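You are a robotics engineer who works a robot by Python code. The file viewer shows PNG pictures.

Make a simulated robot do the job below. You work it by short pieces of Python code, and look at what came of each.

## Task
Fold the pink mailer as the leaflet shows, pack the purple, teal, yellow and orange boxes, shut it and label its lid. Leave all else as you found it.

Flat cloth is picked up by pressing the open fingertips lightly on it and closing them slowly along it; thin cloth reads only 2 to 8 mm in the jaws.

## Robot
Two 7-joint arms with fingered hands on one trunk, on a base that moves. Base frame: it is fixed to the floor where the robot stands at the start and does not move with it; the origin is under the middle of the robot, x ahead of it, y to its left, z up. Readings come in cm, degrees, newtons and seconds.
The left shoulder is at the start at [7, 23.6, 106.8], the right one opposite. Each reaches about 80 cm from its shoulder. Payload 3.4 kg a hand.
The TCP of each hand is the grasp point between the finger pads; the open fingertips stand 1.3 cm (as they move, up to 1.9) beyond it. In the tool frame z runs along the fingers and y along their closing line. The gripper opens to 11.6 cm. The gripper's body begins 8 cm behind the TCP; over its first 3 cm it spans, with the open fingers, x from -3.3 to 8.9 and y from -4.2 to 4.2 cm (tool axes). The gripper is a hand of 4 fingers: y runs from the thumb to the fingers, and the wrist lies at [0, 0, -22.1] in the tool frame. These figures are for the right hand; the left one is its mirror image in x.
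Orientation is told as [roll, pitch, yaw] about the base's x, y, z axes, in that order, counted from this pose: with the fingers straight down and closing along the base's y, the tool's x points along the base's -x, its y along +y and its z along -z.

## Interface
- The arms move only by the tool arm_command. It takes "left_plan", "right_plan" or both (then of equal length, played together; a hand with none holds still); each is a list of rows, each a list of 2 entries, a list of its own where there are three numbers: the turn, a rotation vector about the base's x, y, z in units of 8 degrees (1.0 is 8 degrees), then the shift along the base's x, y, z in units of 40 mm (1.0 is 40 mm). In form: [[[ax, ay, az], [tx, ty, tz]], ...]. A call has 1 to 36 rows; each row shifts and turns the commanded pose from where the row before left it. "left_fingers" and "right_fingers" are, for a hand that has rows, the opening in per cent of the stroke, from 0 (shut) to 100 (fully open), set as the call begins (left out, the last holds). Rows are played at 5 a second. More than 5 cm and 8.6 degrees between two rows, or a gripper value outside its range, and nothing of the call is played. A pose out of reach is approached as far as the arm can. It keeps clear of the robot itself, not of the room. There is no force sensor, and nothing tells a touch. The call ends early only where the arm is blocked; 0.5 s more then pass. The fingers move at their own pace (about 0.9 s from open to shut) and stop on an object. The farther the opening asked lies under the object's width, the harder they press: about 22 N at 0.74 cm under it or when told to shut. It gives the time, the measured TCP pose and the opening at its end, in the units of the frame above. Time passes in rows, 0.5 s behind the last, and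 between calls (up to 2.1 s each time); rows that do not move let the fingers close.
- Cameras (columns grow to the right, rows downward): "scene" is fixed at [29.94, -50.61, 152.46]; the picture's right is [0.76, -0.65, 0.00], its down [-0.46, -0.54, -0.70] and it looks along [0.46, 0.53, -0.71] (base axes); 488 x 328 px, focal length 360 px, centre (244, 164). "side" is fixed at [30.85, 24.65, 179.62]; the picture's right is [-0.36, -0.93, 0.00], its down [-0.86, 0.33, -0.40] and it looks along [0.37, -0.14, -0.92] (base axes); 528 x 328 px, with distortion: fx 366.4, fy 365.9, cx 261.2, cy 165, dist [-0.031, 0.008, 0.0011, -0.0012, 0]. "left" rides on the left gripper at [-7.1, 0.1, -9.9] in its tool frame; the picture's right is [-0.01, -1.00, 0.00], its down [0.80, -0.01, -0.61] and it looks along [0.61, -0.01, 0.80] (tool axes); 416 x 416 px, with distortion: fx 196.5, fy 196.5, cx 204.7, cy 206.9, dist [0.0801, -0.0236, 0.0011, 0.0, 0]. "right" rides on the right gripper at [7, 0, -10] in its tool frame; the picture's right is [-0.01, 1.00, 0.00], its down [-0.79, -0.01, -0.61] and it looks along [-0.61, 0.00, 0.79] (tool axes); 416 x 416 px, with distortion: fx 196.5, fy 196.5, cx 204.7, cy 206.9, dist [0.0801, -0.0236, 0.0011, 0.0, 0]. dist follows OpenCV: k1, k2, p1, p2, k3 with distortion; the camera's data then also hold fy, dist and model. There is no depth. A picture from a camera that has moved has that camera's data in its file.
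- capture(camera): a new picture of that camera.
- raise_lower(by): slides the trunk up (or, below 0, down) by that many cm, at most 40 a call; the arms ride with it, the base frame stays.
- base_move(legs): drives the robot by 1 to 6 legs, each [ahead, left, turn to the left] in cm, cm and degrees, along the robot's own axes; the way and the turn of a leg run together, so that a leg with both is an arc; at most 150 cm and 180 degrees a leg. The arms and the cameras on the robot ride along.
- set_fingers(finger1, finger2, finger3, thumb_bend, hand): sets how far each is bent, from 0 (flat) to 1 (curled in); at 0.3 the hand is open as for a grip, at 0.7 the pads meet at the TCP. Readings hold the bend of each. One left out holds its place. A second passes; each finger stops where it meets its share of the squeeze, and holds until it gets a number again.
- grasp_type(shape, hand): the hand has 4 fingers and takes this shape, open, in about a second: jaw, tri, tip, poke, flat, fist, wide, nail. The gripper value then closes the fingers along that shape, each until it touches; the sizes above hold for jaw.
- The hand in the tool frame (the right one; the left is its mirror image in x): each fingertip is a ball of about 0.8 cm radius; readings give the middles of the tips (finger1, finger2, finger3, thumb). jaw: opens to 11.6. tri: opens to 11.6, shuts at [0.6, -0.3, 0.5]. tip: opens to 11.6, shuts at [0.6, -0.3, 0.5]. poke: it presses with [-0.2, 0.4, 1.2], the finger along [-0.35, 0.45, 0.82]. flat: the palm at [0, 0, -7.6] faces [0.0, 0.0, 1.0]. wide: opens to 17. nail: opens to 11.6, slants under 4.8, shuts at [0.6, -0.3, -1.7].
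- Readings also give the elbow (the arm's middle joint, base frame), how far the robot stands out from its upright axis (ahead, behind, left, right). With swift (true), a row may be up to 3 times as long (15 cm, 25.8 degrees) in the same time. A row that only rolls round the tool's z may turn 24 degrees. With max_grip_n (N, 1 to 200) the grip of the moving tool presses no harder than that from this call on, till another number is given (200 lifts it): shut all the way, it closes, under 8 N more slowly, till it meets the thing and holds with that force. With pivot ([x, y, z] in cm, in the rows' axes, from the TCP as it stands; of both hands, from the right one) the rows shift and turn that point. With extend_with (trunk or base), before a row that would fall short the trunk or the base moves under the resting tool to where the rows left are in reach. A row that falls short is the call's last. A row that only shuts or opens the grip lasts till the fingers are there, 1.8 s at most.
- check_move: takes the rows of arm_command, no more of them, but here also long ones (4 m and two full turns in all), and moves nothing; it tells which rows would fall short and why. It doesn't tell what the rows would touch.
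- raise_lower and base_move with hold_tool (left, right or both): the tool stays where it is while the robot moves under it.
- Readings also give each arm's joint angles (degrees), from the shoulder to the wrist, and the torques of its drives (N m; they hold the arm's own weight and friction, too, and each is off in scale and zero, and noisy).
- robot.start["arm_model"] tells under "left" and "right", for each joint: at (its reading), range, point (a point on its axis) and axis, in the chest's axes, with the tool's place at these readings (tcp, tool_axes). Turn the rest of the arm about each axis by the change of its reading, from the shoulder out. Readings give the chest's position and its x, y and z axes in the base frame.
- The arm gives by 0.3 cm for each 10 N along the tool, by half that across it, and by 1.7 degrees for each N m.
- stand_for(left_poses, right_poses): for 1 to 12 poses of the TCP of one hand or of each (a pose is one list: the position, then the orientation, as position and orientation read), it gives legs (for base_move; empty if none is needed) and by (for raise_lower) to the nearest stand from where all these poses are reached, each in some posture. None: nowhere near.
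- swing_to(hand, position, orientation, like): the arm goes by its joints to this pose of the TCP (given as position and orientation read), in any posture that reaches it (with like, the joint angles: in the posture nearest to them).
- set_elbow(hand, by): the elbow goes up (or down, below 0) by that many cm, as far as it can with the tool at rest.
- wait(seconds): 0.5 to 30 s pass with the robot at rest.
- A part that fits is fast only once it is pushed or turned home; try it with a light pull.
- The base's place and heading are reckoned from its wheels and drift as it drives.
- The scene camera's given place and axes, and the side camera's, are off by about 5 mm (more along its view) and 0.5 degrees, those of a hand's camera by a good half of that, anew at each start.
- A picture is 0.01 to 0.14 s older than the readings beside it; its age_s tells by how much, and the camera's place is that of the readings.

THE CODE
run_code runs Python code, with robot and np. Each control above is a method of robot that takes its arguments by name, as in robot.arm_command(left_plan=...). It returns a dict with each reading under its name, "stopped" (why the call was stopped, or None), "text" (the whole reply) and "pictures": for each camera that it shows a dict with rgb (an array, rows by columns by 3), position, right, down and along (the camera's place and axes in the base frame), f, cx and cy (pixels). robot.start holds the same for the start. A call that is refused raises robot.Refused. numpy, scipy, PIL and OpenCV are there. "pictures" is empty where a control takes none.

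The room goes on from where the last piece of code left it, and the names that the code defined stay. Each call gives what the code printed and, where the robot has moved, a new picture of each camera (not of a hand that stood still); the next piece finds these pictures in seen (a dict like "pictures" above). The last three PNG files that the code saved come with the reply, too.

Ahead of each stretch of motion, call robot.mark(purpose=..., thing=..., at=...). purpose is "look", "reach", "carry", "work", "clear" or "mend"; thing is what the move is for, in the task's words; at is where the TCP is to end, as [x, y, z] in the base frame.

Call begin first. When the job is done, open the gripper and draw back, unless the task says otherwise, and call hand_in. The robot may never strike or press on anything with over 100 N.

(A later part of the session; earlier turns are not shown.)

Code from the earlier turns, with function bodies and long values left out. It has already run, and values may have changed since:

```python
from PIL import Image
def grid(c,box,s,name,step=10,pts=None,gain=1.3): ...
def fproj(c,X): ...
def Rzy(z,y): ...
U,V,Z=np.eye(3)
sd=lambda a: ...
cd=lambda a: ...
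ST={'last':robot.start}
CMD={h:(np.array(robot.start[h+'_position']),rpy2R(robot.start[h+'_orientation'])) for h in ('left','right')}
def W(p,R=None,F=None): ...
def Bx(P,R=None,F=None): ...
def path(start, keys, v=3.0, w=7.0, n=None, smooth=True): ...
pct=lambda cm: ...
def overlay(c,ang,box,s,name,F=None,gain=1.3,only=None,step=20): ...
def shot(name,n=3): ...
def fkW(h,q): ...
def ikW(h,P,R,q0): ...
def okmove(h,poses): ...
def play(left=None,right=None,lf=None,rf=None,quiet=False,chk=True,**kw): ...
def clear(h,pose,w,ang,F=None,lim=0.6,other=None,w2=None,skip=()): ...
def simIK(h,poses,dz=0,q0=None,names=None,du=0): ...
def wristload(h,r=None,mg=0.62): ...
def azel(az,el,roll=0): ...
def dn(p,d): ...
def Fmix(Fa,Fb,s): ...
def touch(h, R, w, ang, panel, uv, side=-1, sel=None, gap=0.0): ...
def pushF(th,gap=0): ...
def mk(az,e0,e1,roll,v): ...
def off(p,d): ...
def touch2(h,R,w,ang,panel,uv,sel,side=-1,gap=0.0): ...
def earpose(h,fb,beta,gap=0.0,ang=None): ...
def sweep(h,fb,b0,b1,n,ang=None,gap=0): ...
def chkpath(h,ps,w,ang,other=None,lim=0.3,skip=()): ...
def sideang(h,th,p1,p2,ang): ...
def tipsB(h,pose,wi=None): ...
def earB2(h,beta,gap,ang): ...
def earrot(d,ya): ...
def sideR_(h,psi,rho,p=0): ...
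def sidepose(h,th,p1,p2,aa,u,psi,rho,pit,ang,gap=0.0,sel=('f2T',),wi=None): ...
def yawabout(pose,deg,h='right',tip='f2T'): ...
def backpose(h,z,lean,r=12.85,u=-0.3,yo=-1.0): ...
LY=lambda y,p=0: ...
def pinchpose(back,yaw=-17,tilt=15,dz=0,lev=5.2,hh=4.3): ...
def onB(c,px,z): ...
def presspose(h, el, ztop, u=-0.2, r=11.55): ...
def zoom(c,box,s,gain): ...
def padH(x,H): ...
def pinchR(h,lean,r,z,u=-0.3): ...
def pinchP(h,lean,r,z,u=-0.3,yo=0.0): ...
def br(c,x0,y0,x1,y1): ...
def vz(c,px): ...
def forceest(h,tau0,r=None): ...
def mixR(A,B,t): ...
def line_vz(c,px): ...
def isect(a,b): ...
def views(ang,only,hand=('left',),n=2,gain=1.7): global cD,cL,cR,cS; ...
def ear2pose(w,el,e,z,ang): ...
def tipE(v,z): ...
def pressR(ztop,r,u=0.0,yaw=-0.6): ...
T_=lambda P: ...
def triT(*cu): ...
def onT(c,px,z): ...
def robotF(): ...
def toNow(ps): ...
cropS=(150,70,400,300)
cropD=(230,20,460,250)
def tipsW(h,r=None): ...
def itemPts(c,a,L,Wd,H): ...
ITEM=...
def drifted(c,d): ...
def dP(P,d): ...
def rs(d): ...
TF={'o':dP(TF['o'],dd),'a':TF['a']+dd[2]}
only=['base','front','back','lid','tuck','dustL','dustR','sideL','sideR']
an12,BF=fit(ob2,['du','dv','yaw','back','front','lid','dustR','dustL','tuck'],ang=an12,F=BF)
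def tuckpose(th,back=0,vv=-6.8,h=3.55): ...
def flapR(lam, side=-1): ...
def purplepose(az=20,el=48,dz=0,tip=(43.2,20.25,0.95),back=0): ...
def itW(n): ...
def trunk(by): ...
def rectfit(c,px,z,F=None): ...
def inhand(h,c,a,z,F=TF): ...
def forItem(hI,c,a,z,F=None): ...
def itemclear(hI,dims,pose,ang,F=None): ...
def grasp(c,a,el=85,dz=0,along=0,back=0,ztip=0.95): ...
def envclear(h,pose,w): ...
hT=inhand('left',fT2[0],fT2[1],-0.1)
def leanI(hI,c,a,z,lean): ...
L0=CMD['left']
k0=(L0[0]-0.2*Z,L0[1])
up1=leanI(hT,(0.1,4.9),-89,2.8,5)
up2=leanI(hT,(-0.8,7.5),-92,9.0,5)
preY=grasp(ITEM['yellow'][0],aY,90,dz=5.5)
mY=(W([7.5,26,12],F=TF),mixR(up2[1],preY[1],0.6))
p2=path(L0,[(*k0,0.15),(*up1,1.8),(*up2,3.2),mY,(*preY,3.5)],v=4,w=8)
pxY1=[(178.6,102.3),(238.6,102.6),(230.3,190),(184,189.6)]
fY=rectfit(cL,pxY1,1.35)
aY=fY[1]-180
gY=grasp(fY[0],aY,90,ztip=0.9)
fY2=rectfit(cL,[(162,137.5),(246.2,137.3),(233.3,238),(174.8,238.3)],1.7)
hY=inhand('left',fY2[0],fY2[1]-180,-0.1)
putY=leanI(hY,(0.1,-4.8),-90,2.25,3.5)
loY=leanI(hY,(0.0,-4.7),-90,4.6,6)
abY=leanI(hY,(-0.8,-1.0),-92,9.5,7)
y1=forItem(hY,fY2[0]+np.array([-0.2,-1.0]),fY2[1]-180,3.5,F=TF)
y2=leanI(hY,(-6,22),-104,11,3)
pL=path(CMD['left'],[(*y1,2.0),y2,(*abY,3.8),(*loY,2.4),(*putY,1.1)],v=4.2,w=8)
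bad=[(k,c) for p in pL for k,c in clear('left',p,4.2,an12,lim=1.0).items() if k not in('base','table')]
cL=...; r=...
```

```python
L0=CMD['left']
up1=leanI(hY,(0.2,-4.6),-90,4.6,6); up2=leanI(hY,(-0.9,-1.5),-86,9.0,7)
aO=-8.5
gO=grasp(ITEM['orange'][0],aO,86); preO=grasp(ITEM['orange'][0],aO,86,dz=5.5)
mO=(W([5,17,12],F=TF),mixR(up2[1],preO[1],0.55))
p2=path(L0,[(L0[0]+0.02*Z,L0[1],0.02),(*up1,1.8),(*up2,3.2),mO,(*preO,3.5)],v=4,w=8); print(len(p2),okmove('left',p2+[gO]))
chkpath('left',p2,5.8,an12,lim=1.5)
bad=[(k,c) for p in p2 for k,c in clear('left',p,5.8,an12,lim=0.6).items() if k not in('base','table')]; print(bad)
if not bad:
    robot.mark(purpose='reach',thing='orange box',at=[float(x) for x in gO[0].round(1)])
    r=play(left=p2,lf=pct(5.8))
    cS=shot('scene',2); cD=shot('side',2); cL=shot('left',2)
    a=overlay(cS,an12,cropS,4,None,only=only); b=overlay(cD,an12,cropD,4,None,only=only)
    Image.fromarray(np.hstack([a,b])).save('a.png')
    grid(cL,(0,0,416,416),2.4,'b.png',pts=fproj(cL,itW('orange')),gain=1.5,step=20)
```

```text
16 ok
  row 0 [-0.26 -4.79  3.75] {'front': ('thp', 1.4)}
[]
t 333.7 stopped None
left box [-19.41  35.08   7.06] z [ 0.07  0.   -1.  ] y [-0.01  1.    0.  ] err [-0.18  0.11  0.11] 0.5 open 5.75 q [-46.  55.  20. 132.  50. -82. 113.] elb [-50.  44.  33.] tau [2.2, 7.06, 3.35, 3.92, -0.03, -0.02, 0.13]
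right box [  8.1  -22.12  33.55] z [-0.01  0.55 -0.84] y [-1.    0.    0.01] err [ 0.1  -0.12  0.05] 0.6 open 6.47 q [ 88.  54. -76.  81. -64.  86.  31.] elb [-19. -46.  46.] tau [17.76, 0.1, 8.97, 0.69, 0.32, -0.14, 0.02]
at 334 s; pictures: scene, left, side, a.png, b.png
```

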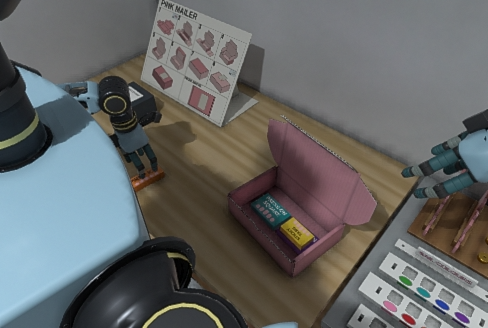

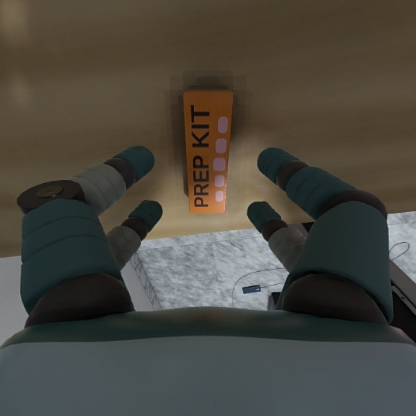

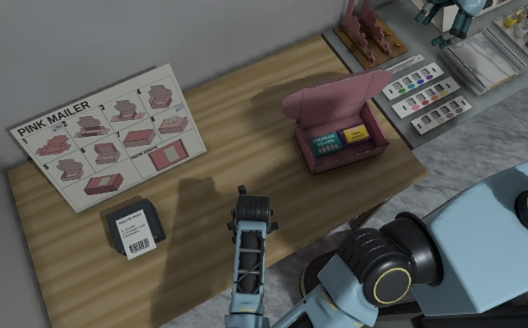

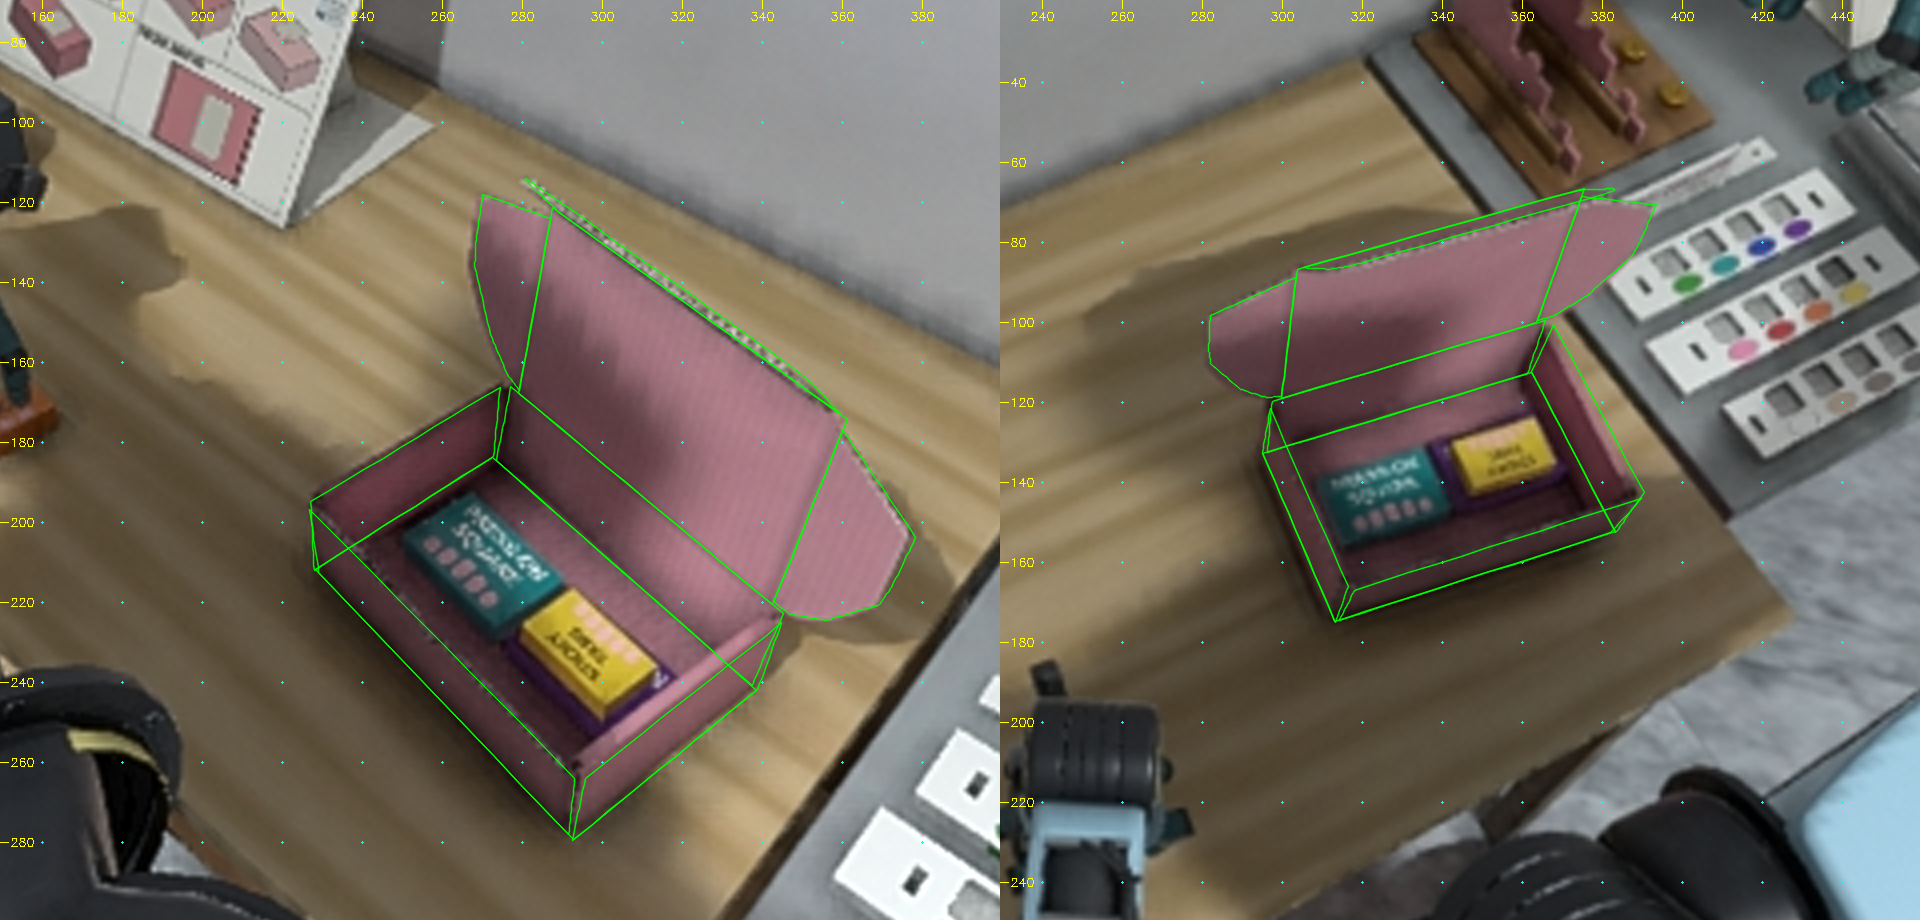

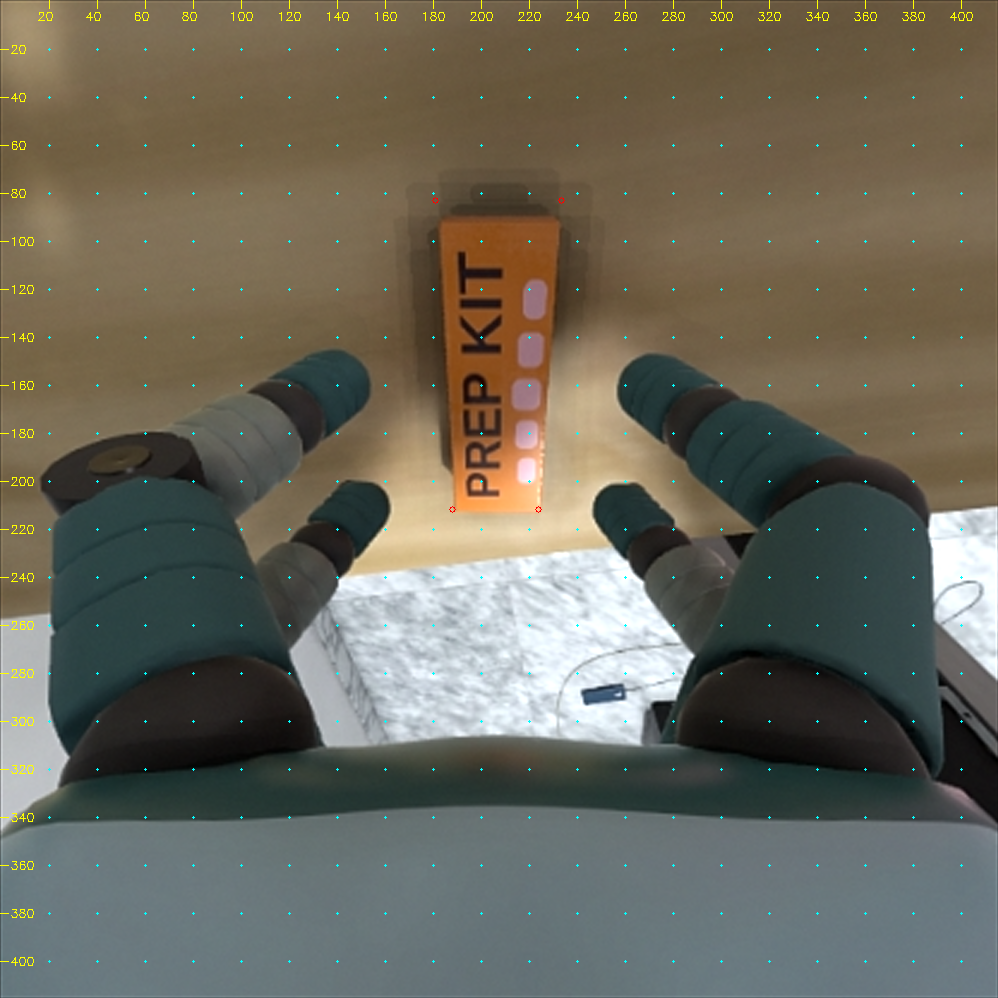

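```python
fO=rectfit(cL,[(183,90.7),(232.3,90.5),(225,212.8),(189,212.6)],1.8); print(fO)
gO=grasp(fO[0],fO[1],86,ztip=0.95)
r=play(left=path(CMD['left'],[(*grasp(fO[0],fO[1],86,dz=2.0),2.2),(*gO,1.2)]),quiet=True)
print(Bx(tipsW('left'),F=TF).round(2))
r=play(left=[CMD['left']]*2,lf=pct(2.2),max_grip_n=16)
print(r['left_fingertips'])
cL=shot('left',2); grid(cL,(80,40,340,300),3.8,'b.png',gain=1.6,step=10)
```

```text
(array([-2.21, 31.81]), np.float64(-8.2), np.float64(10.09), np.float64(3.41))
[[ 0.13 35.17  1.44]
 [-3.6  35.78  1.13]
 [-4.65 28.48  1.12]
 [-0.94 27.83  1.35]]
t 336.8 stopped None
left box [-19.5   34.91   1.64] z [ 0.07  0.01 -1.  ] y [-0.02  1.    0.  ] err [-0.07  0.01  0.19] 0.3 open 3.23 q [-41.  54.   8. 124.  44. -74. 113.] elb [-49.  43.  32.] tau [1.43, 6.73, 3.2, 4.38, 0.01, 0.02, 0.03]
right box [  8.06 -22.11  33.57] z [-0.    0.55 -0.84] y [-1.    0.    0.01] err [ 0.06 -0.11  0.07] 0.5 open 6.47 q [ 88.  54. -76.  81. -64.  86.  31.] elb [-19. -46.  46.] tau [17.32, 0.58, 9.0, 0.58, 0.34, -0.13, 0.01]
[[-1.86, 2.2, 0.43], [1.88, 2.21, 0.36], [1.88, -2.24, 0.39], [-1.81, -2.18, 0.35]]
at 337 s; pictures: scene, left, side, b.png
```

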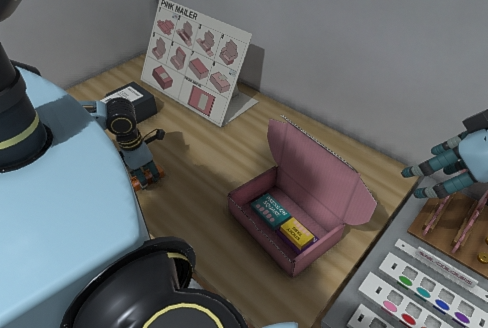

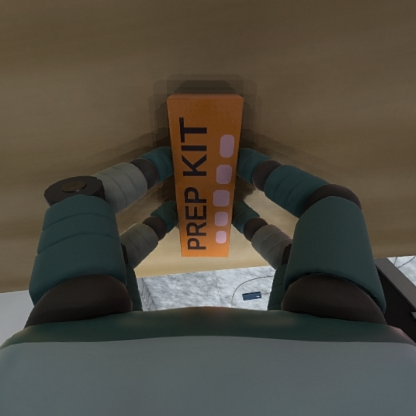

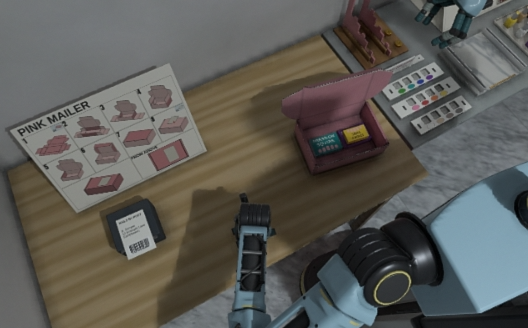

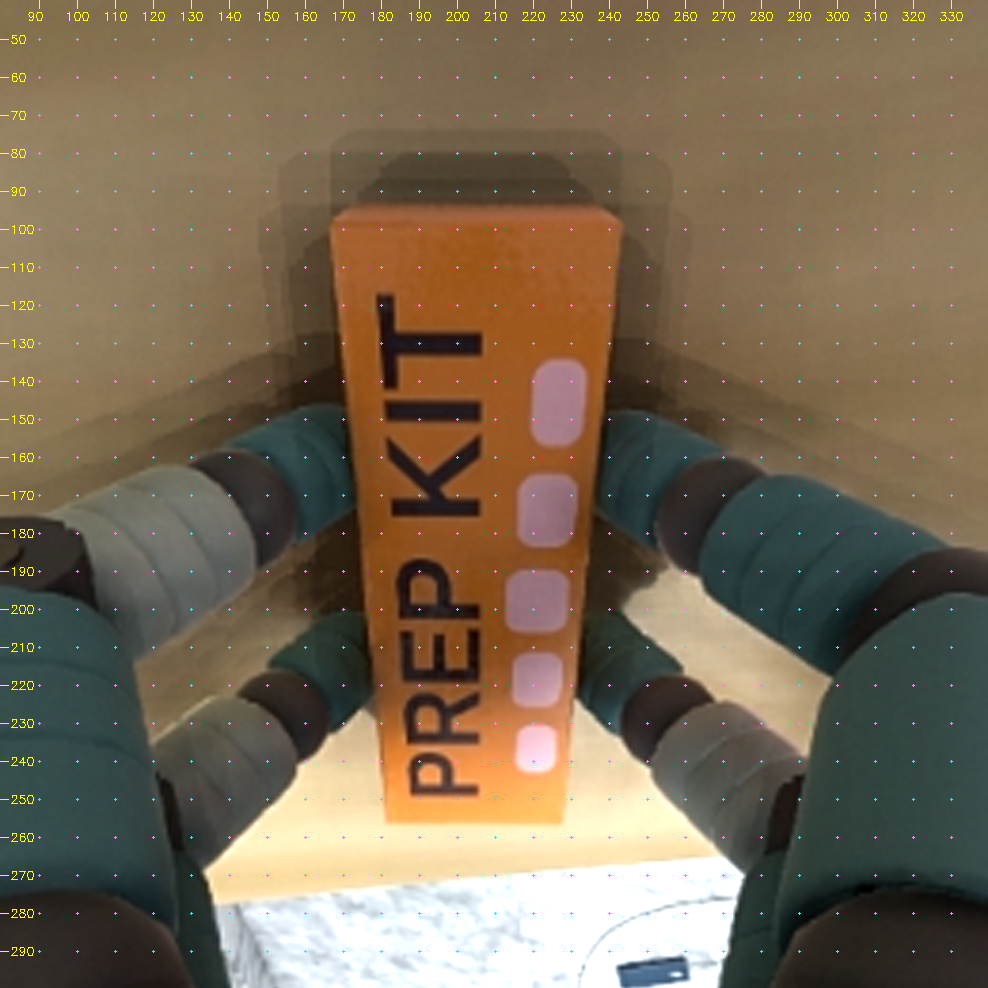

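```python
fO2=rectfit(cL,[(166.5,98.3),(243.3,97.7),(227.7,256.3),(181,256)],2.1); print(fO2)
hO=inhand('left',fO2[0],fO2[1],-0.1); print(hO[0].round(2))
putO=leanI(hO,(0.0,4.5),-90,2.4,3.0); loO=leanI(hO,(-0.1,4.5),-89,4.8,6); abO=leanI(hO,(-0.9,5.2),-84,9.3,7)
o1=forItem(hO,fO2[0]+np.array([0.5,-0.8]),fO2[1]-4,3.5,F=TF); o2=leanI(hO,(-10,22),-48,10.5,2)
pL=path(CMD['left'],[(*o1,2.0),o2,(*abO,3.8),(*loO,2.4),(*putO,1.1)],v=4.2,w=8); print(len(pL),okmove('left',pL))
chkpath('left',pL,3.4,an12,lim=1.8,other=(CMD['right'],6.5))
print([itemclear(hO,(10,3.4,2.1),p,an12) for p in pL])
bad=[(k,c) for p in pL for k,c in clear('left',p,3.4,an12,lim=1.0).items() if k not in('base','table')]; print(bad)
if not bad:
    robot.mark(purpose='carry',thing='orange box',at=[float(x) for x in putO[0].round(1)])
    r=play(left=pL)
    cS=shot('scene',2); cD=shot('side',2); cL=shot('left',2)
    a=overlay(cS,an12,cropS,4,None,only=only); b=overlay(cD,an12,cropD,4,None,only=only)
    Image.fromarray(np.hstack([a,b])).save('a.png')
    overlay(cL,an12,(0,0,416,416),2.4,'b.png',only=only+['innerR','innerL'],gain=1.7)
    print(Bx(tipsW('left')).round(2))
```

```text
(array([-2.31, 31.91]), np.float64(-8.0), np.float64(10.0), np.float64(3.37))
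[0.13 0.06 1.73]
17 ok
  row 16 [-0.16  4.49  4.13] {'tuck': ('wrist', 1.7)}
[('sideL', 22.0), ('sideL', 21.2), ('sideL', 19.5), ('sideL', 17.0), ('sideL', 14.1), ('sideL', 11.1), ('sideL', 8.2), ('sideL', 5.7), ('sideL', 3.5), ('spineL', 3.2), ('sideL', 2.8), ('spineL', 2.4), ('spineL', 2.2), ('innerL', 1.4), ('innerL', 1.6), ('innerL', 1.6), ('innerL', 1.6)]
[]
t 341.4 stopped None
left box [-0.25  4.31  4.22] z [ 0.05 -0.07 -1.  ] y [ 1.   -0.01  0.06] err [-0.09 -0.18  0.09] 0.3 open 3.22 q [ 38.  18. -57.  87.  41. -90.  49.] elb [-23.  28.  26.] tau [9.72, -1.86, 3.83, 4.73, 0.18, 0.14, 0.04]
right box [  8.19 -22.23  33.57] z [-0.    0.55 -0.84] y [-1.    0.01  0.01] err [ 0.19 -0.23  0.07] 0.5 open 6.47 q [ 88.  54. -76.  81. -64.  86.  31.] elb [-20. -46.  46.] tau [17.28, 0.12, 9.02, 0.58, 0.33, -0.13, -0.01]
[[ 1.94  2.4   4.04]
 [ 2.01  6.14  3.86]
 [-2.43  6.19  3.58]
 [-2.44  2.51  3.87]]
at 341 s; pictures: scene, left, side, a.png, b.png
```

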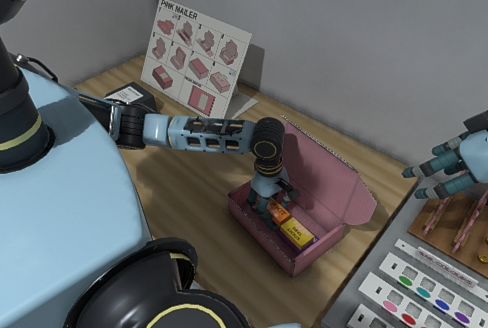

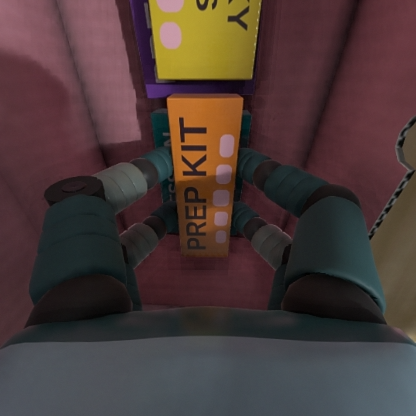

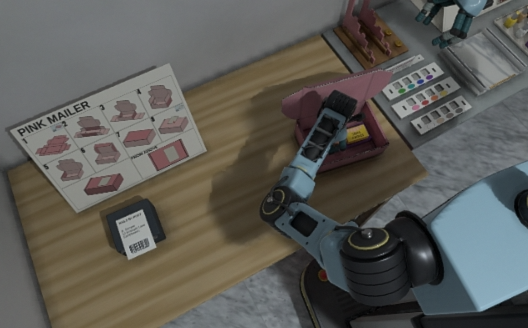

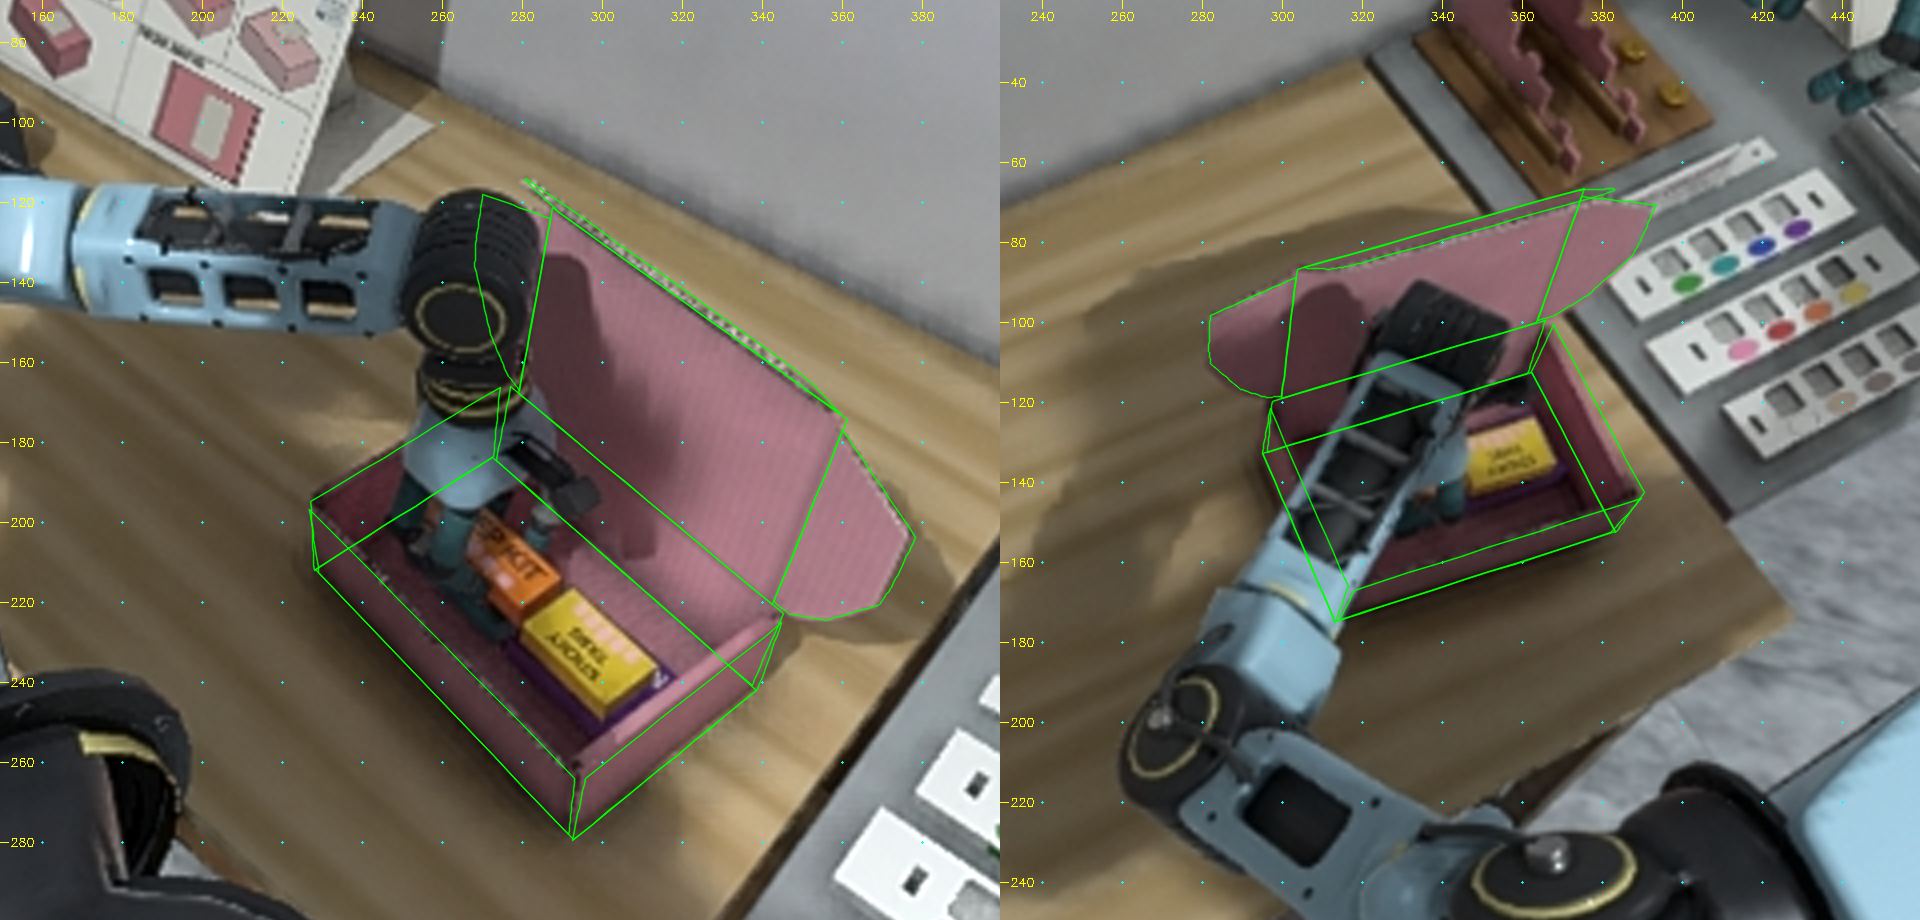

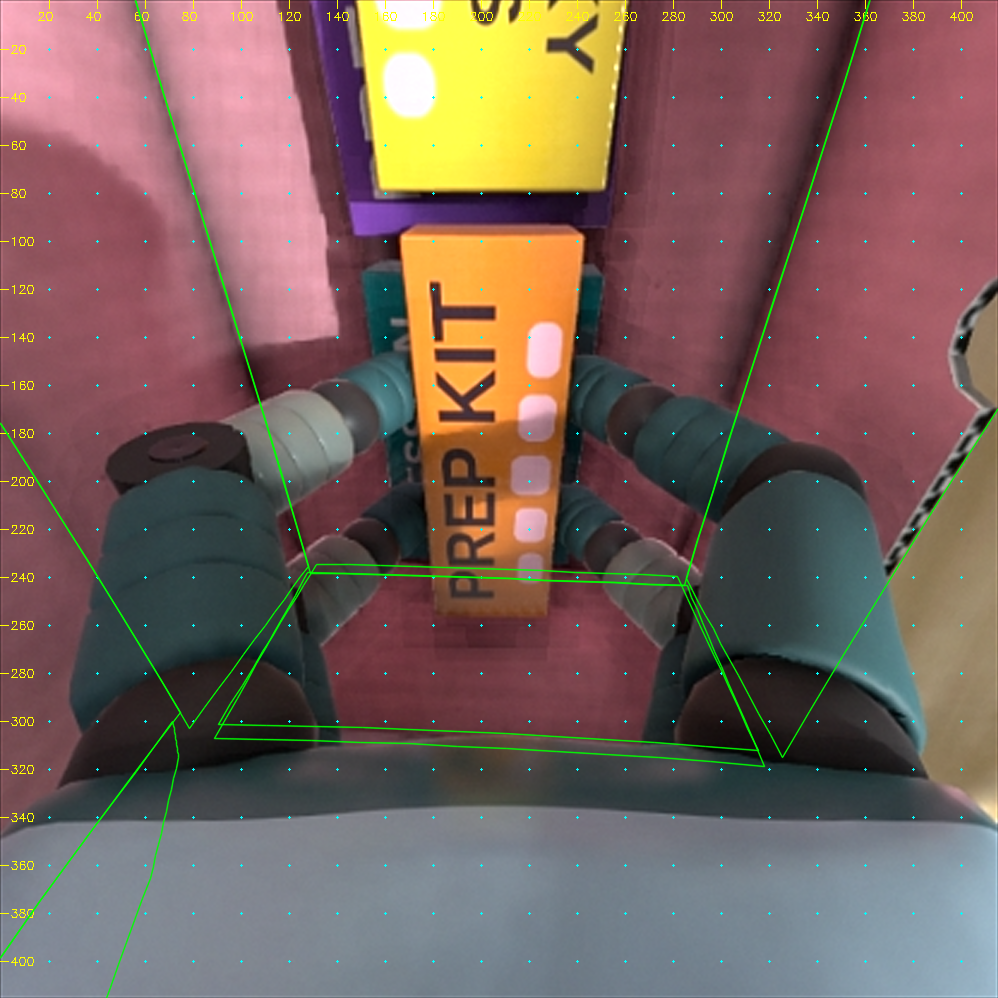

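```python
def lidF(phi,back=90):
    H=np.array([7.7+6.92*cd(back),0,6.92*sd(back)]); return H,np.array([-cd(phi),0,sd(phi)]),np.array([-sd(phi),0,-cd(phi)])
def flappose(sg,phi,psi,back=90,s0=9.3,w0=3.45,lam=33,bk=0,dz=0):
    H,es,en=lidF(phi,back); ew=sg*V*cd(psi)+en*sd(psi); em=-sg*V*sd(psi)+en*cd(psi)
    z=-(es*cd(lam)+ew*sd(lam)); R=Rzy(z,em); return W(H+s0*es+sg*10.76*V+w0*ew-bk*z+dz*Z,R)
def angs(phi,psiL,psiR=None,back=90,tuck=43): return dict(an12,back=back,lid=180-back-phi,dustL=psiL,dustR=psiL if psiR is None else psiR,tuck=tuck)
print(an12)
B0=84.5; PH0=95.0
seq=[(PH0,0,B0),(PH0,30,B0),(93,60,85.5),(90,90,87),(85,100,89),(75,100,90),(60,100,90),(50,100,90),(45,100,90),(42,100,90),(38,100,90)]
for ph,ps,bk_ in seq:
    pl=flappose(1,ph,ps,bk_); pr_=flappose(-1,ph,ps,bk_); a=angs(ph,ps,back=bk_)
    print(ph,ps,Bx(pl[0]).round(1),clear('left',pl,0.2,a,lim=2.0,other=(pr_,0.2),skip=('dustL',)))
simIK('left',[W([-2,10,14],azel(-150,85,-90)),W([0,20,22],azel(150,85,-90))]+[flappose(1,PH0,0,B0,bk=7)]+[flappose(1,*s) for s in seq]);
simIK('right',[flappose(-1,PH0,9,B0,bk=7)]+[flappose(-1,*s) for s in seq]);
```

```text
{'front': 86, 'back': np.float64(84.05546094793316), 'lid': np.float64(1.5364292996830309), 'earBL': 90, 'earBR': 90, 'earFL': 90, 'earFR': 90, 'sideR': 90, 'spineR': 90, 'innerR': 90, 'sideL': 90, 'spineL': 90, 'innerL': 90, 'dustR': np.float64(9.414834126612563), 'dustL': np.float64(-3.129815288683946), 'tuck': 43}
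95.0 0 [ 9.2 14.2 16.2] {'lid': ('f2T', 0.9)}
95.0 30 [ 7.5 13.7 16.3] {'lid': ('f2T', 0.9)}
93 60 [ 5.7 12.5 16.3] {'lid': ('f3T', 0.9)}
90 90 [ 4.6 10.8 16.2] {'lid': ('f2T', 0.7), 'tuck': ('tag', 0.4)}
85 100 [ 3.6 10.2 15.9] {'lid': ('f2T', 0.5), 'tuck': ('tag', -0.1)}
75 100 [ 2.  10.2 15. ] {'lid': ('f2T', 0.5), 'tuck': ('tag', -0.1)}
60 100 [ 0.1 10.2 13.3] {'lid': ('f2T', 0.5), 'tuck': ('tag', -0.1)}
50 100 [-0.9 10.2 11.9] {'lid': ('f2T', 0.5), 'tuck': ('tag', -0.1), 'spineL': ('thT', 2.0), 'innerL': ('thT', 2.0)}
45 100 [-1.3 10.2 11.1] {'lid': ('f2T', 0.5), 'tuck': ('tag', -0.1), 'earFL': ('thd', 1.5), 'sideL': ('thd', 1.3), 'spineL': ('thT', 1.2), 'innerL': ('thT', 1.2)}
42 100 [-1.5 10.2 10.6] {'front': ('thp', 1.5), 'lid': ('f2T', 0.5), 'tuck': ('tag', -0.1), 'earFL': ('thd', 0.9), 'sideL': ('thd', 0.8), 'spineL': ('thd', 0.7), 'innerL': ('thd', 0.7)}
38 100 [-1.7 10.2 10. ] {'front': ('thp', 0.5), 'lid': ('f2T', 0.5), 'tuck': ('tag', -0.1), 'earFL': ('thd', 0.2), 'sideL': ('thd', 0.0), 'spineL': ('thd', 0.0), 'innerL': ('thd', 0.0), 'table': ('cam', 1.8)}
left 0 err 0.0 0.0 q [ 80.  36. -94.  98.  85. -81.  -0.] elb [-0. 32. 41.] wr [13.  5. 36.]
left 1 err 0.0 0.0 q [  95.   47. -100.   98.   94.  -88.  -71.] elb [-2. 37. 47.] wr [16. 13. 44.]
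left 2 err 0.0 0.0 q [  69.   37.  -61.   61.  100.  -90. -160.] elb [-1. 33. 39.] wr [27. 22. 40.]
left 3 err 0.0 0.0 q [  62.   33.  -60.   62.   96.  -83. -160.] elb [-1. 31. 36.] wr [26. 18. 35.]
left 4 err 0.0 0.0 q [  58.   47.  -65.   91.   86.  -65. -116.] elb [-5. 38. 36.] wr [18. 17. 35.]
left 5 err 0.0 0.0 q [ 56.  50. -69. 109.  57. -63. -64.] elb [-6. 39. 36.] wr [10. 13. 35.]
left 6 err 0.0 0.0 q [ 64.  42. -82. 114.  37. -78. -17.] elb [-3. 35. 36.] wr [ 5.  6. 35.]
left 7 err 0.0 0.0 q [ 68.  39. -90. 116.  30. -83.   1.] elb [-2. 34. 37.] wr [ 3.  4. 33.]
left 8 err 0.0 0.0 q [ 54.  40. -86. 122.   9. -86.   3.] elb [-5. 35. 33.] wr [-2.  4. 30.]
left 9 err 0.0 0.0 q [ 19.  37. -66. 122. -30. -78.  -5.] elb [-15.  35.  24.] wr [-7.  5. 23.]
left 10 err 0.0 0.0 q [  0.  31. -56. 116. -53. -65.  -2.] elb [-22.  33.  21.] wr [-9.  6. 18.]
left 11 err 0.0 0.0 q [ -4.  29. -54. 112. -65. -60.   4.] elb [-24.  33.  21.] wr [-10.   6.  16.]
left 12 err 0.0 0.0 q [ -4.  28. -55. 109. -70. -60.  10.] elb [-24.  33.  21.] wr [-11.   6.  14.]
left 13 err 0.0 0.0 q [ -4.  28. -56. 105. -78. -60.  17.] elb [-24.  32.  20.] wr [-11.   6.  12.]
right 0 err 0.0 0.0 q [ 78.  50. -82.  82. -70.  70.  39.] elb [-15. -46.  42.] wr [ 14. -37.  41.]
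right 1 err 0.0 0.0 q [ 72.  39. -82.  70. -70.  70.  27.] elb [-12. -43.  39.] wr [ 17. -34.  35.]
right 2 err 0.0 0.0 q [ 68.  50. -80.  96. -92.  56.  74.] elb [-16. -46.  39.] wr [ 10. -30.  35.]
right 3 err 0.0 0.0 q [  61.   49.  -76.  112. -127.   63.  127.] elb [-16. -46.  37.] wr [  4. -23.  35.]
right 4 err 0.0 0.0 q [  49.   34.  -67.  114. -152.   89.  159.] elb [-15. -41.  31.] wr [  2. -15.  35.]
right 5 err 0.0 0.0 q [  47.   30.  -70.  115. -163.   95.  171.] elb [-14. -39.  29.] wr [ -0. -12.  33.]
right 6 err 7.5 7.5 q [  47.   34.  -79.  121. -163.   93.  171.] elb [-15. -40.  30.] wr [ -5. -12.  30.]
right 7 err 20.3 20.3 q [  46.   41.  -93.  131. -163.   91.  171.] elb [-18. -43.  30.] wr [-13. -13.  27.]
right 8 err 29.3 29.3 q [  46.   46. -103.  138. -163.   92.  171.] elb [-19. -44.  31.] wr [-18. -14.  26.]
right 9 err 33.8 33.8 q [  48.   48. -109.  142. -163.   92.  171.] elb [-20. -45.  31.] wr [-20. -15.  26.]
right 10 err 36.2 36.2 q [  49.   49. -113.  143. -163.   93.  171.] elb [-20. -46.  32.] wr [-21. -16.  26.]
right 11 err 39.0 39.0 q [  52.   50. -119.  143. -163.   94.  171.] elb [-20. -46.  33.] wr [-22. -17.  25.]
at 341 s; pictures: none, as the robot has not moved
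```

```python
for s0 in(8.4,8.8,9.3):
  for lam in(33,37,41):
    for ph in(45,):
        pl=flappose(1,ph,100,90,s0=s0,lam=lam); print(s0,lam,ph,clear('left',pl,0.2,angs(ph,100),lim=2.0,skip=('dustL','earFL','innerL')))
```

```text
8.4 33 45 {'front': ('thp', 1.8), 'lid': ('f2T', 0.5), 'tuck': ('tag', -0.3), 'sideL': ('thd', 0.7), 'spineL': ('thT', 0.6)}
8.4 37 45 {'front': ('thp', 1.3), 'lid': ('f2T', 0.6), 'tuck': ('tag', 0.4), 'sideL': ('thd', 0.6), 'spineL': ('thd', 0.6)}
8.4 41 45 {'front': ('thp', 0.8), 'lid': ('f2T', 0.6), 'tuck': ('tag', 1.1), 'sideL': ('thd', 0.5), 'spineL': ('thd', 0.5)}
8.8 33 45 {'front': ('thp', 2.0), 'lid': ('f2T', 0.5), 'tuck': ('tag', -0.3), 'sideL': ('thd', 1.0), 'spineL': ('thT', 0.9)}
8.8 37 45 {'front': ('thp', 1.5), 'lid': ('f2T', 0.6), 'tuck': ('tag', 0.4), 'sideL': ('thd', 0.9), 'spineL': ('thd', 0.9)}
8.8 41 45 {'front': ('thp', 1.1), 'lid': ('f2T', 0.6), 'tuck': ('tag', 1.1), 'sideL': ('thd', 0.8), 'spineL': ('thd', 0.8)}
9.3 33 45 {'lid': ('f2T', 0.5), 'tuck': ('tag', -0.1), 'sideL': ('thd', 1.3), 'spineL': ('thT', 1.2)}
9.3 37 45 {'front': ('thp', 1.8), 'lid': ('f2T', 0.6), 'tuck': ('tag', 0.4), 'sideL': ('thd', 1.2), 'spineL': ('thd', 1.2)}
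9.3 41 45 {'front': ('thp', 1.4), 'lid': ('f2T', 0.6), 'tuck': ('tag', 1.1), 'sideL': ('thd', 1.1), 'spineL': ('thd', 1.1)}
at 341 s; pictures: none, as the robot has not moved
```

```python
import functools
fp=functools.partial(flappose,s0=9.8,lam=40)
seq=[(PH0,0,B0),(PH0,30,B0),(93,60,85.5),(90,90,87),(85,100,89),(75,100,90),(60,100,90),(50,100,90),(43,100,90)]
for ph,ps,bk_ in seq[3:]:
    pl=fp(1,ph,ps,bk_); pr_=fp(-1,ph,ps,bk_); a=angs(ph,ps,back=bk_)
    print(ph,ps,Bx(pl[0]).round(1),clear('left',pl,0.2,a,lim=2.0,other=(pr_,0.2),skip=('dustL','earFL','innerL')))
preR=fp(-1,PH0,9,B0,bk=9.5); print(Bx(preR[0]),Bx(CMD['right'][0]))
q0=np.array(ST['last']['right_joint angles'])
for qs in([75,45,-75,75,110,-70,-145],[50,40,-45,75,85,-85,-150],[35,25,-20,70,60,-95,-150]):
    q1,e,pts=ikW('right',*preR,np.array(qs,float)); print(q1.round(0),round(e,2),Bx(pts[3]).round(0))
    for t in np.linspace(0,1,9):
        P,R,pp=fkW('right',q0+(q1-q0)*t); print('   ',Bx(P).round(0),clear('right',(P,R),6.5,an12,lim=4))
    simIK('right',[preR]+[fp(-1,*s) for s in seq],q0=q1)
```

```text
90 90 [ 4.6 10.8 16.7] {'lid': ('f2T', 0.8), 'tuck': ('tag', 1.5)}
85 100 [ 3.6 10.2 16.4] {'lid': ('f2T', 0.6), 'tuck': ('tag', 1.0)}
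75 100 [ 1.9 10.2 15.5] {'lid': ('f2T', 0.6), 'tuck': ('tag', 1.0)}
60 100 [-0.1 10.2 13.7] {'lid': ('f2T', 0.6), 'tuck': ('tag', 1.0)}
50 100 [-1.2 10.2 12.2] {'lid': ('f2T', 0.6), 'tuck': ('tag', 1.0)}
43 100 [-1.8 10.2 11.1] {'front': ('thp', 1.3), 'lid': ('f2T', 0.6), 'tuck': ('tag', 1.0), 'sideL': ('thd', 1.1), 'spineL': ('thd', 1.1)}
[  8.36 -20.2   24.03] [  8.  -22.   33.5]
[  57.   50.  -50.   83.  102.  -81. -143.] 0.0 [-21. -45.  37.]
    [  8. -22.  34.] {}
    [ 11. -15.  41.] {}
    [ 15. -13.  49.] {}
    [ 21. -17.  54.] {}
    [ 27. -23.  52.] {}
    [ 29. -27.  44.] {}
    [ 27. -28.  34.] {}
    [ 19. -24.  26.] {}
    [  8. -20.  24.] {}
right 0 err 0.0 0.0 q [  56.   49.  -48.   83.  101.  -82. -143.] elb [-17. -46.  36.] wr [ 13. -41.  41.]
right 1 err 0.0 0.0 q [  54.   35.  -51.   69.   96.  -80. -155.] elb [-13. -41.  33.] wr [ 17. -36.  34.]
right 2 err 0.0 0.0 q [  48.   50.  -57.   99.   81.  -59. -110.] elb [-19. -46.  34.] wr [  8. -32.  34.]
right 3 err 0.0 0.0 q [ 47.  50. -63. 116.  44. -62. -54.] elb [-19. -46.  33.] wr [  2. -24.  34.]
right 4 err 0.0 0.0 q [ 59.  38. -81. 118.  24. -84. -10.] elb [-14. -42.  34.] wr [ -0. -15.  34.]
right 5 err 0.0 0.0 q [ 69.  33. -95. 117.  22. -91.  11.] elb [-11. -40.  37.] wr [ -2. -11.  32.]
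right 6 err 0.0 0.0 q [ 46.  33. -83. 120.  -6. -94.   3.] elb [-16. -40.  29.] wr [ -6. -11.  28.]
right 7 err 0.0 0.0 q [ -1.  21. -53. 117. -53. -71. -12.] elb [-31. -33.  19.] wr [-11. -10.  21.]
right 8 err 0.0 0.0 q [ -6.  20. -53. 109. -72. -64.   2.] elb [-34. -32.  19.] wr [-13. -10.  16.]
right 9 err 0.0 0.0 q [ -5.  20. -56. 102. -83. -65.  14.] elb [-33. -32.  19.] wr [-14.  -9.  12.]
[  55.   49.  -47.   83.  100.  -82. -143.] 0.0 [-21. -45.  36.]
    [  8. -22.  34.] {}
    [ 11. -14.  41.] {}
    [ 15. -13.  49.] {}
    [ 21. -17.  54.] {}
    [ 27. -23.  52.] {}
    [ 29. -27.  44.] {}
    [ 27. -28.  34.] {}
    [ 19. -24.  26.] {}
    [  8. -20.  24.] {}
right 0 err 0.0 0.0 q [  55.   49.  -47.   83.  100.  -82. -143.] elb [-17. -46.  36.] wr [ 13. -41.  41.]
right 1 err 0.0 0.0 q [  54.   35.  -51.   69.   96.  -80. -155.] elb [-13. -41.  33.] wr [ 17. -36.  34.]
right 2 err 0.0 0.0 q [  48.   50.  -57.   99.   81.  -59. -110.] elb [-19. -46.  34.] wr [  8. -32.  34.]
right 3 err 0.0 0.0 q [ 47.  50. -63. 116.  44. -62. -54.] elb [-19. -46.  33.] wr [  2. -24.  34.]
right 4 err 0.0 0.0 q [ 59.  38. -81. 118.  24. -84. -10.] elb [-14. -42.  34.] wr [ -0. -15.  34.]
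right 5 err 0.0 0.0 q [ 69.  33. -95. 117.  22. -91.  11.] elb [-11. -40.  37.] wr [ -2. -11.  32.]
right 6 err 0.0 0.0 q [ 46.  33. -83. 120.  -6. -94.   3.] elb [-16. -40.  29.] wr [ -6. -11.  28.]
right 7 err 0.0 0.0 q [ -1.  21. -53. 117. -53. -71. -12.] elb [-31. -33.  19.] wr [-11. -10.  21.]
right 8 err 0.0 0.0 q [ -6.  20. -53. 109. -72. -64.   2.] elb [-34. -32.  19.] wr [-13. -10.  16.]
right 9 err 0.0 0.0 q [ -5.  20. -56. 102. -83. -65.  14.] elb [-33. -32.  19.] wr [-14.  -9.  12.]
[  54.   48.  -45.   83.   99.  -83. -143.] 0.0 [-21. -44.  36.]
    [  8. -22.  34.] {}
    [ 11. -14.  41.] {}
    [ 16. -13.  49.] {}
    [ 21. -17.  54.] {}
    [ 27. -23.  52.] {}
    [ 29. -27.  44.] {}
    [ 27. -28.  34.] {}
    [ 19. -24.  26.] {}
    [  8. -20.  24.] {}
right 0 err 0.0 0.0 q [  55.   49.  -47.   83.  100.  -82. -143.] elb [-17. -46.  36.] wr [ 13. -41.  41.]
right 1 err 0.0 0.0 q [  54.   35.  -51.   69.   96.  -80. -155.] elb [-13. -41.  33.] wr [ 17. -36.  34.]
right 2 err 0.0 0.0 q [  48.   50.  -57.   99.   81.  -59. -110.] elb [-19. -46.  34.] wr [  8. -32.  34.]
right 3 err 0.0 0.0 q [ 47.  50. -63. 116.  44. -62. -54.] elb [-19. -46.  33.] wr [  2. -24.  34.]
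right 4 err 0.0 0.0 q [ 59.  38. -81. 118.  24. -84. -10.] elb [-14. -42.  34.] wr [ -0. -15.  34.]
right 5 err 0.0 0.0 q [ 69.  33. -95. 117.  22. -91.  11.] elb [-11. -40.  37.] wr [ -2. -11.  32.]
right 6 err 0.0 0.0 q [ 46.  33. -83. 120.  -6. -94.   3.] elb [-16. -40.  29.] wr [ -6. -11.  28.]
right 7 err 0.0 0.0 q [ -1.  21. -53. 117. -53. -71. -12.] elb [-31. -33.  19.] wr [-11. -10.  21.]
right 8 err 0.0 0.0 q [ -6.  20. -53. 109. -72. -64.   2.] elb [-34. -32.  19.] wr [-13. -10.  16.]
right 9 err 0.0 0.0 q [ -5.  20. -56. 102. -83. -65.  14.] elb [-33. -32.  19.] wr [-14.  -9.  12.]
at 341 s; pictures: none, as the robot has not moved
```

```python
L0=CMD['left']
up1=leanI(hO,(0.0,4.6),-90,4.9,6); up2=leanI(hO,(-1.2,7.0),-102,9.3,8)
preL=fp(1,PH0,-2,B0,bk=9.5); pinL=fp(1,PH0,-2,B0); print(Bx(*preL)[0])
m1=W([-1.5,16,17],mixR(azel(-175,88,-90),Bx(*preL)[1],0.1)); 
m2=(W([4,22,23]),mixR(m1[1],preL[1],0.62))
p2=path(L0,[(L0[0]-0.1*Z,L0[1],0.09),(*up1,1.8),(*up2,3.2),m1,m2,preL],v=4,w=8.3); print(len(p2))
chkpath('left',p2,5.2,an12,lim=1.5)
print(okmove('left',p2[1::2]+[preL,pinL]+[fp(1,*s) for s in seq[1:]]))
simIK('left',p2[5::4]+[preL,pinL]);
```

```text
[10.18 20.31 23.87]
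26
ok
left 0 err 0.0 0.0 q [ 72.  39. -89. 106.  70. -77.  40.] elb [-1. 34. 39.] wr [ 9.  5. 35.]
left 1 err 0.0 0.0 q [ 76.  45. -90. 107.  77. -78.   3.] elb [-2. 36. 41.] wr [10.  9. 37.]
left 2 err 0.0 0.0 q [ 80.  49. -91. 106.  83. -80. -34.] elb [-3. 38. 42.] wr [12. 11. 39.]
left 3 err 0.0 0.0 q [ 77.  61. -81. 107.  91. -75. -77.] elb [-7. 42. 42.] wr [14. 19. 42.]
left 4 err 0.0 0.0 q [  68.   58.  -67.   89.  103.  -79. -124.] elb [-7. 41. 41.] wr [20. 26. 42.]
left 5 err 0.0 0.0 q [  68.   35.  -54.   52.  102.  -95. -168.] elb [-1. 33. 39.] wr [29. 26. 41.]
left 6 err 0.0 0.0 q [  68.   35.  -54.   52.  102.  -95. -168.] elb [-1. 33. 39.] wr [29. 26. 41.]
left 7 err 0.0 0.0 q [  59.   30.  -52.   57.   97.  -87. -166.] elb [-2. 31. 34.] wr [27. 20. 33.]
at 341 s; pictures: scene, side
```

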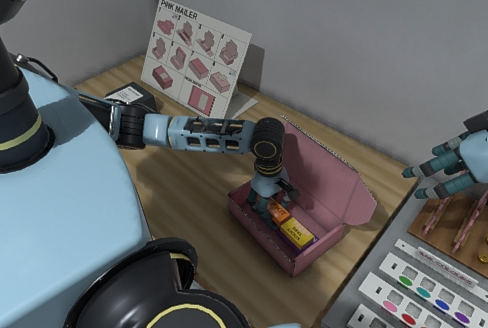

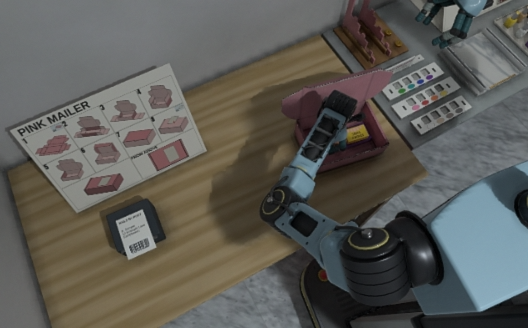

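```python
robot.mark(purpose='reach',thing="lid's left dust flap",at=[float(x) for x in pinL[0].round(1)])
r=play(left=p2,lf=pct(5.2))
cS=shot('scene',2); cD=shot('side',2); cL=shot('left',2)
a=overlay(cS,an12,cropS,4,None,only=only); b=overlay(cD,an12,cropD,4,None,only=only)
Image.fromarray(np.hstack([a,b])).save('a.png')
overlay(cL,an12,(0,0,416,416),2.4,'b.png',only=only,gain=1.7)
```

```text
t 347.1 stopped None
left box [10.2  20.27 23.74] z [-0.09 -0.64 -0.76] y [-1.    0.04  0.09] err [ 0.01 -0.05 -0.13] 0.3 open 5.21 q [  64.   34.  -44.   54.   95.  -99. -168.] elb [-18.  35.  37.] tau [12.36, 2.16, 3.88, 3.51, 0.62, 0.06, 0.17]
right box [  8.23 -21.98  33.6 ] z [-0.    0.55 -0.84] y [-1.    0.01  0.01] err [0.23 0.02 0.1 ] 0.6 open 6.47 q [ 88.  54. -76.  82. -64.  86.  31.] elb [-20. -46.  46.] tau [16.84, 0.91, 9.05, 0.47, 0.35, -0.13, 0.0]
at 347 s; pictures: scene, left, side, a.png, b.png
```

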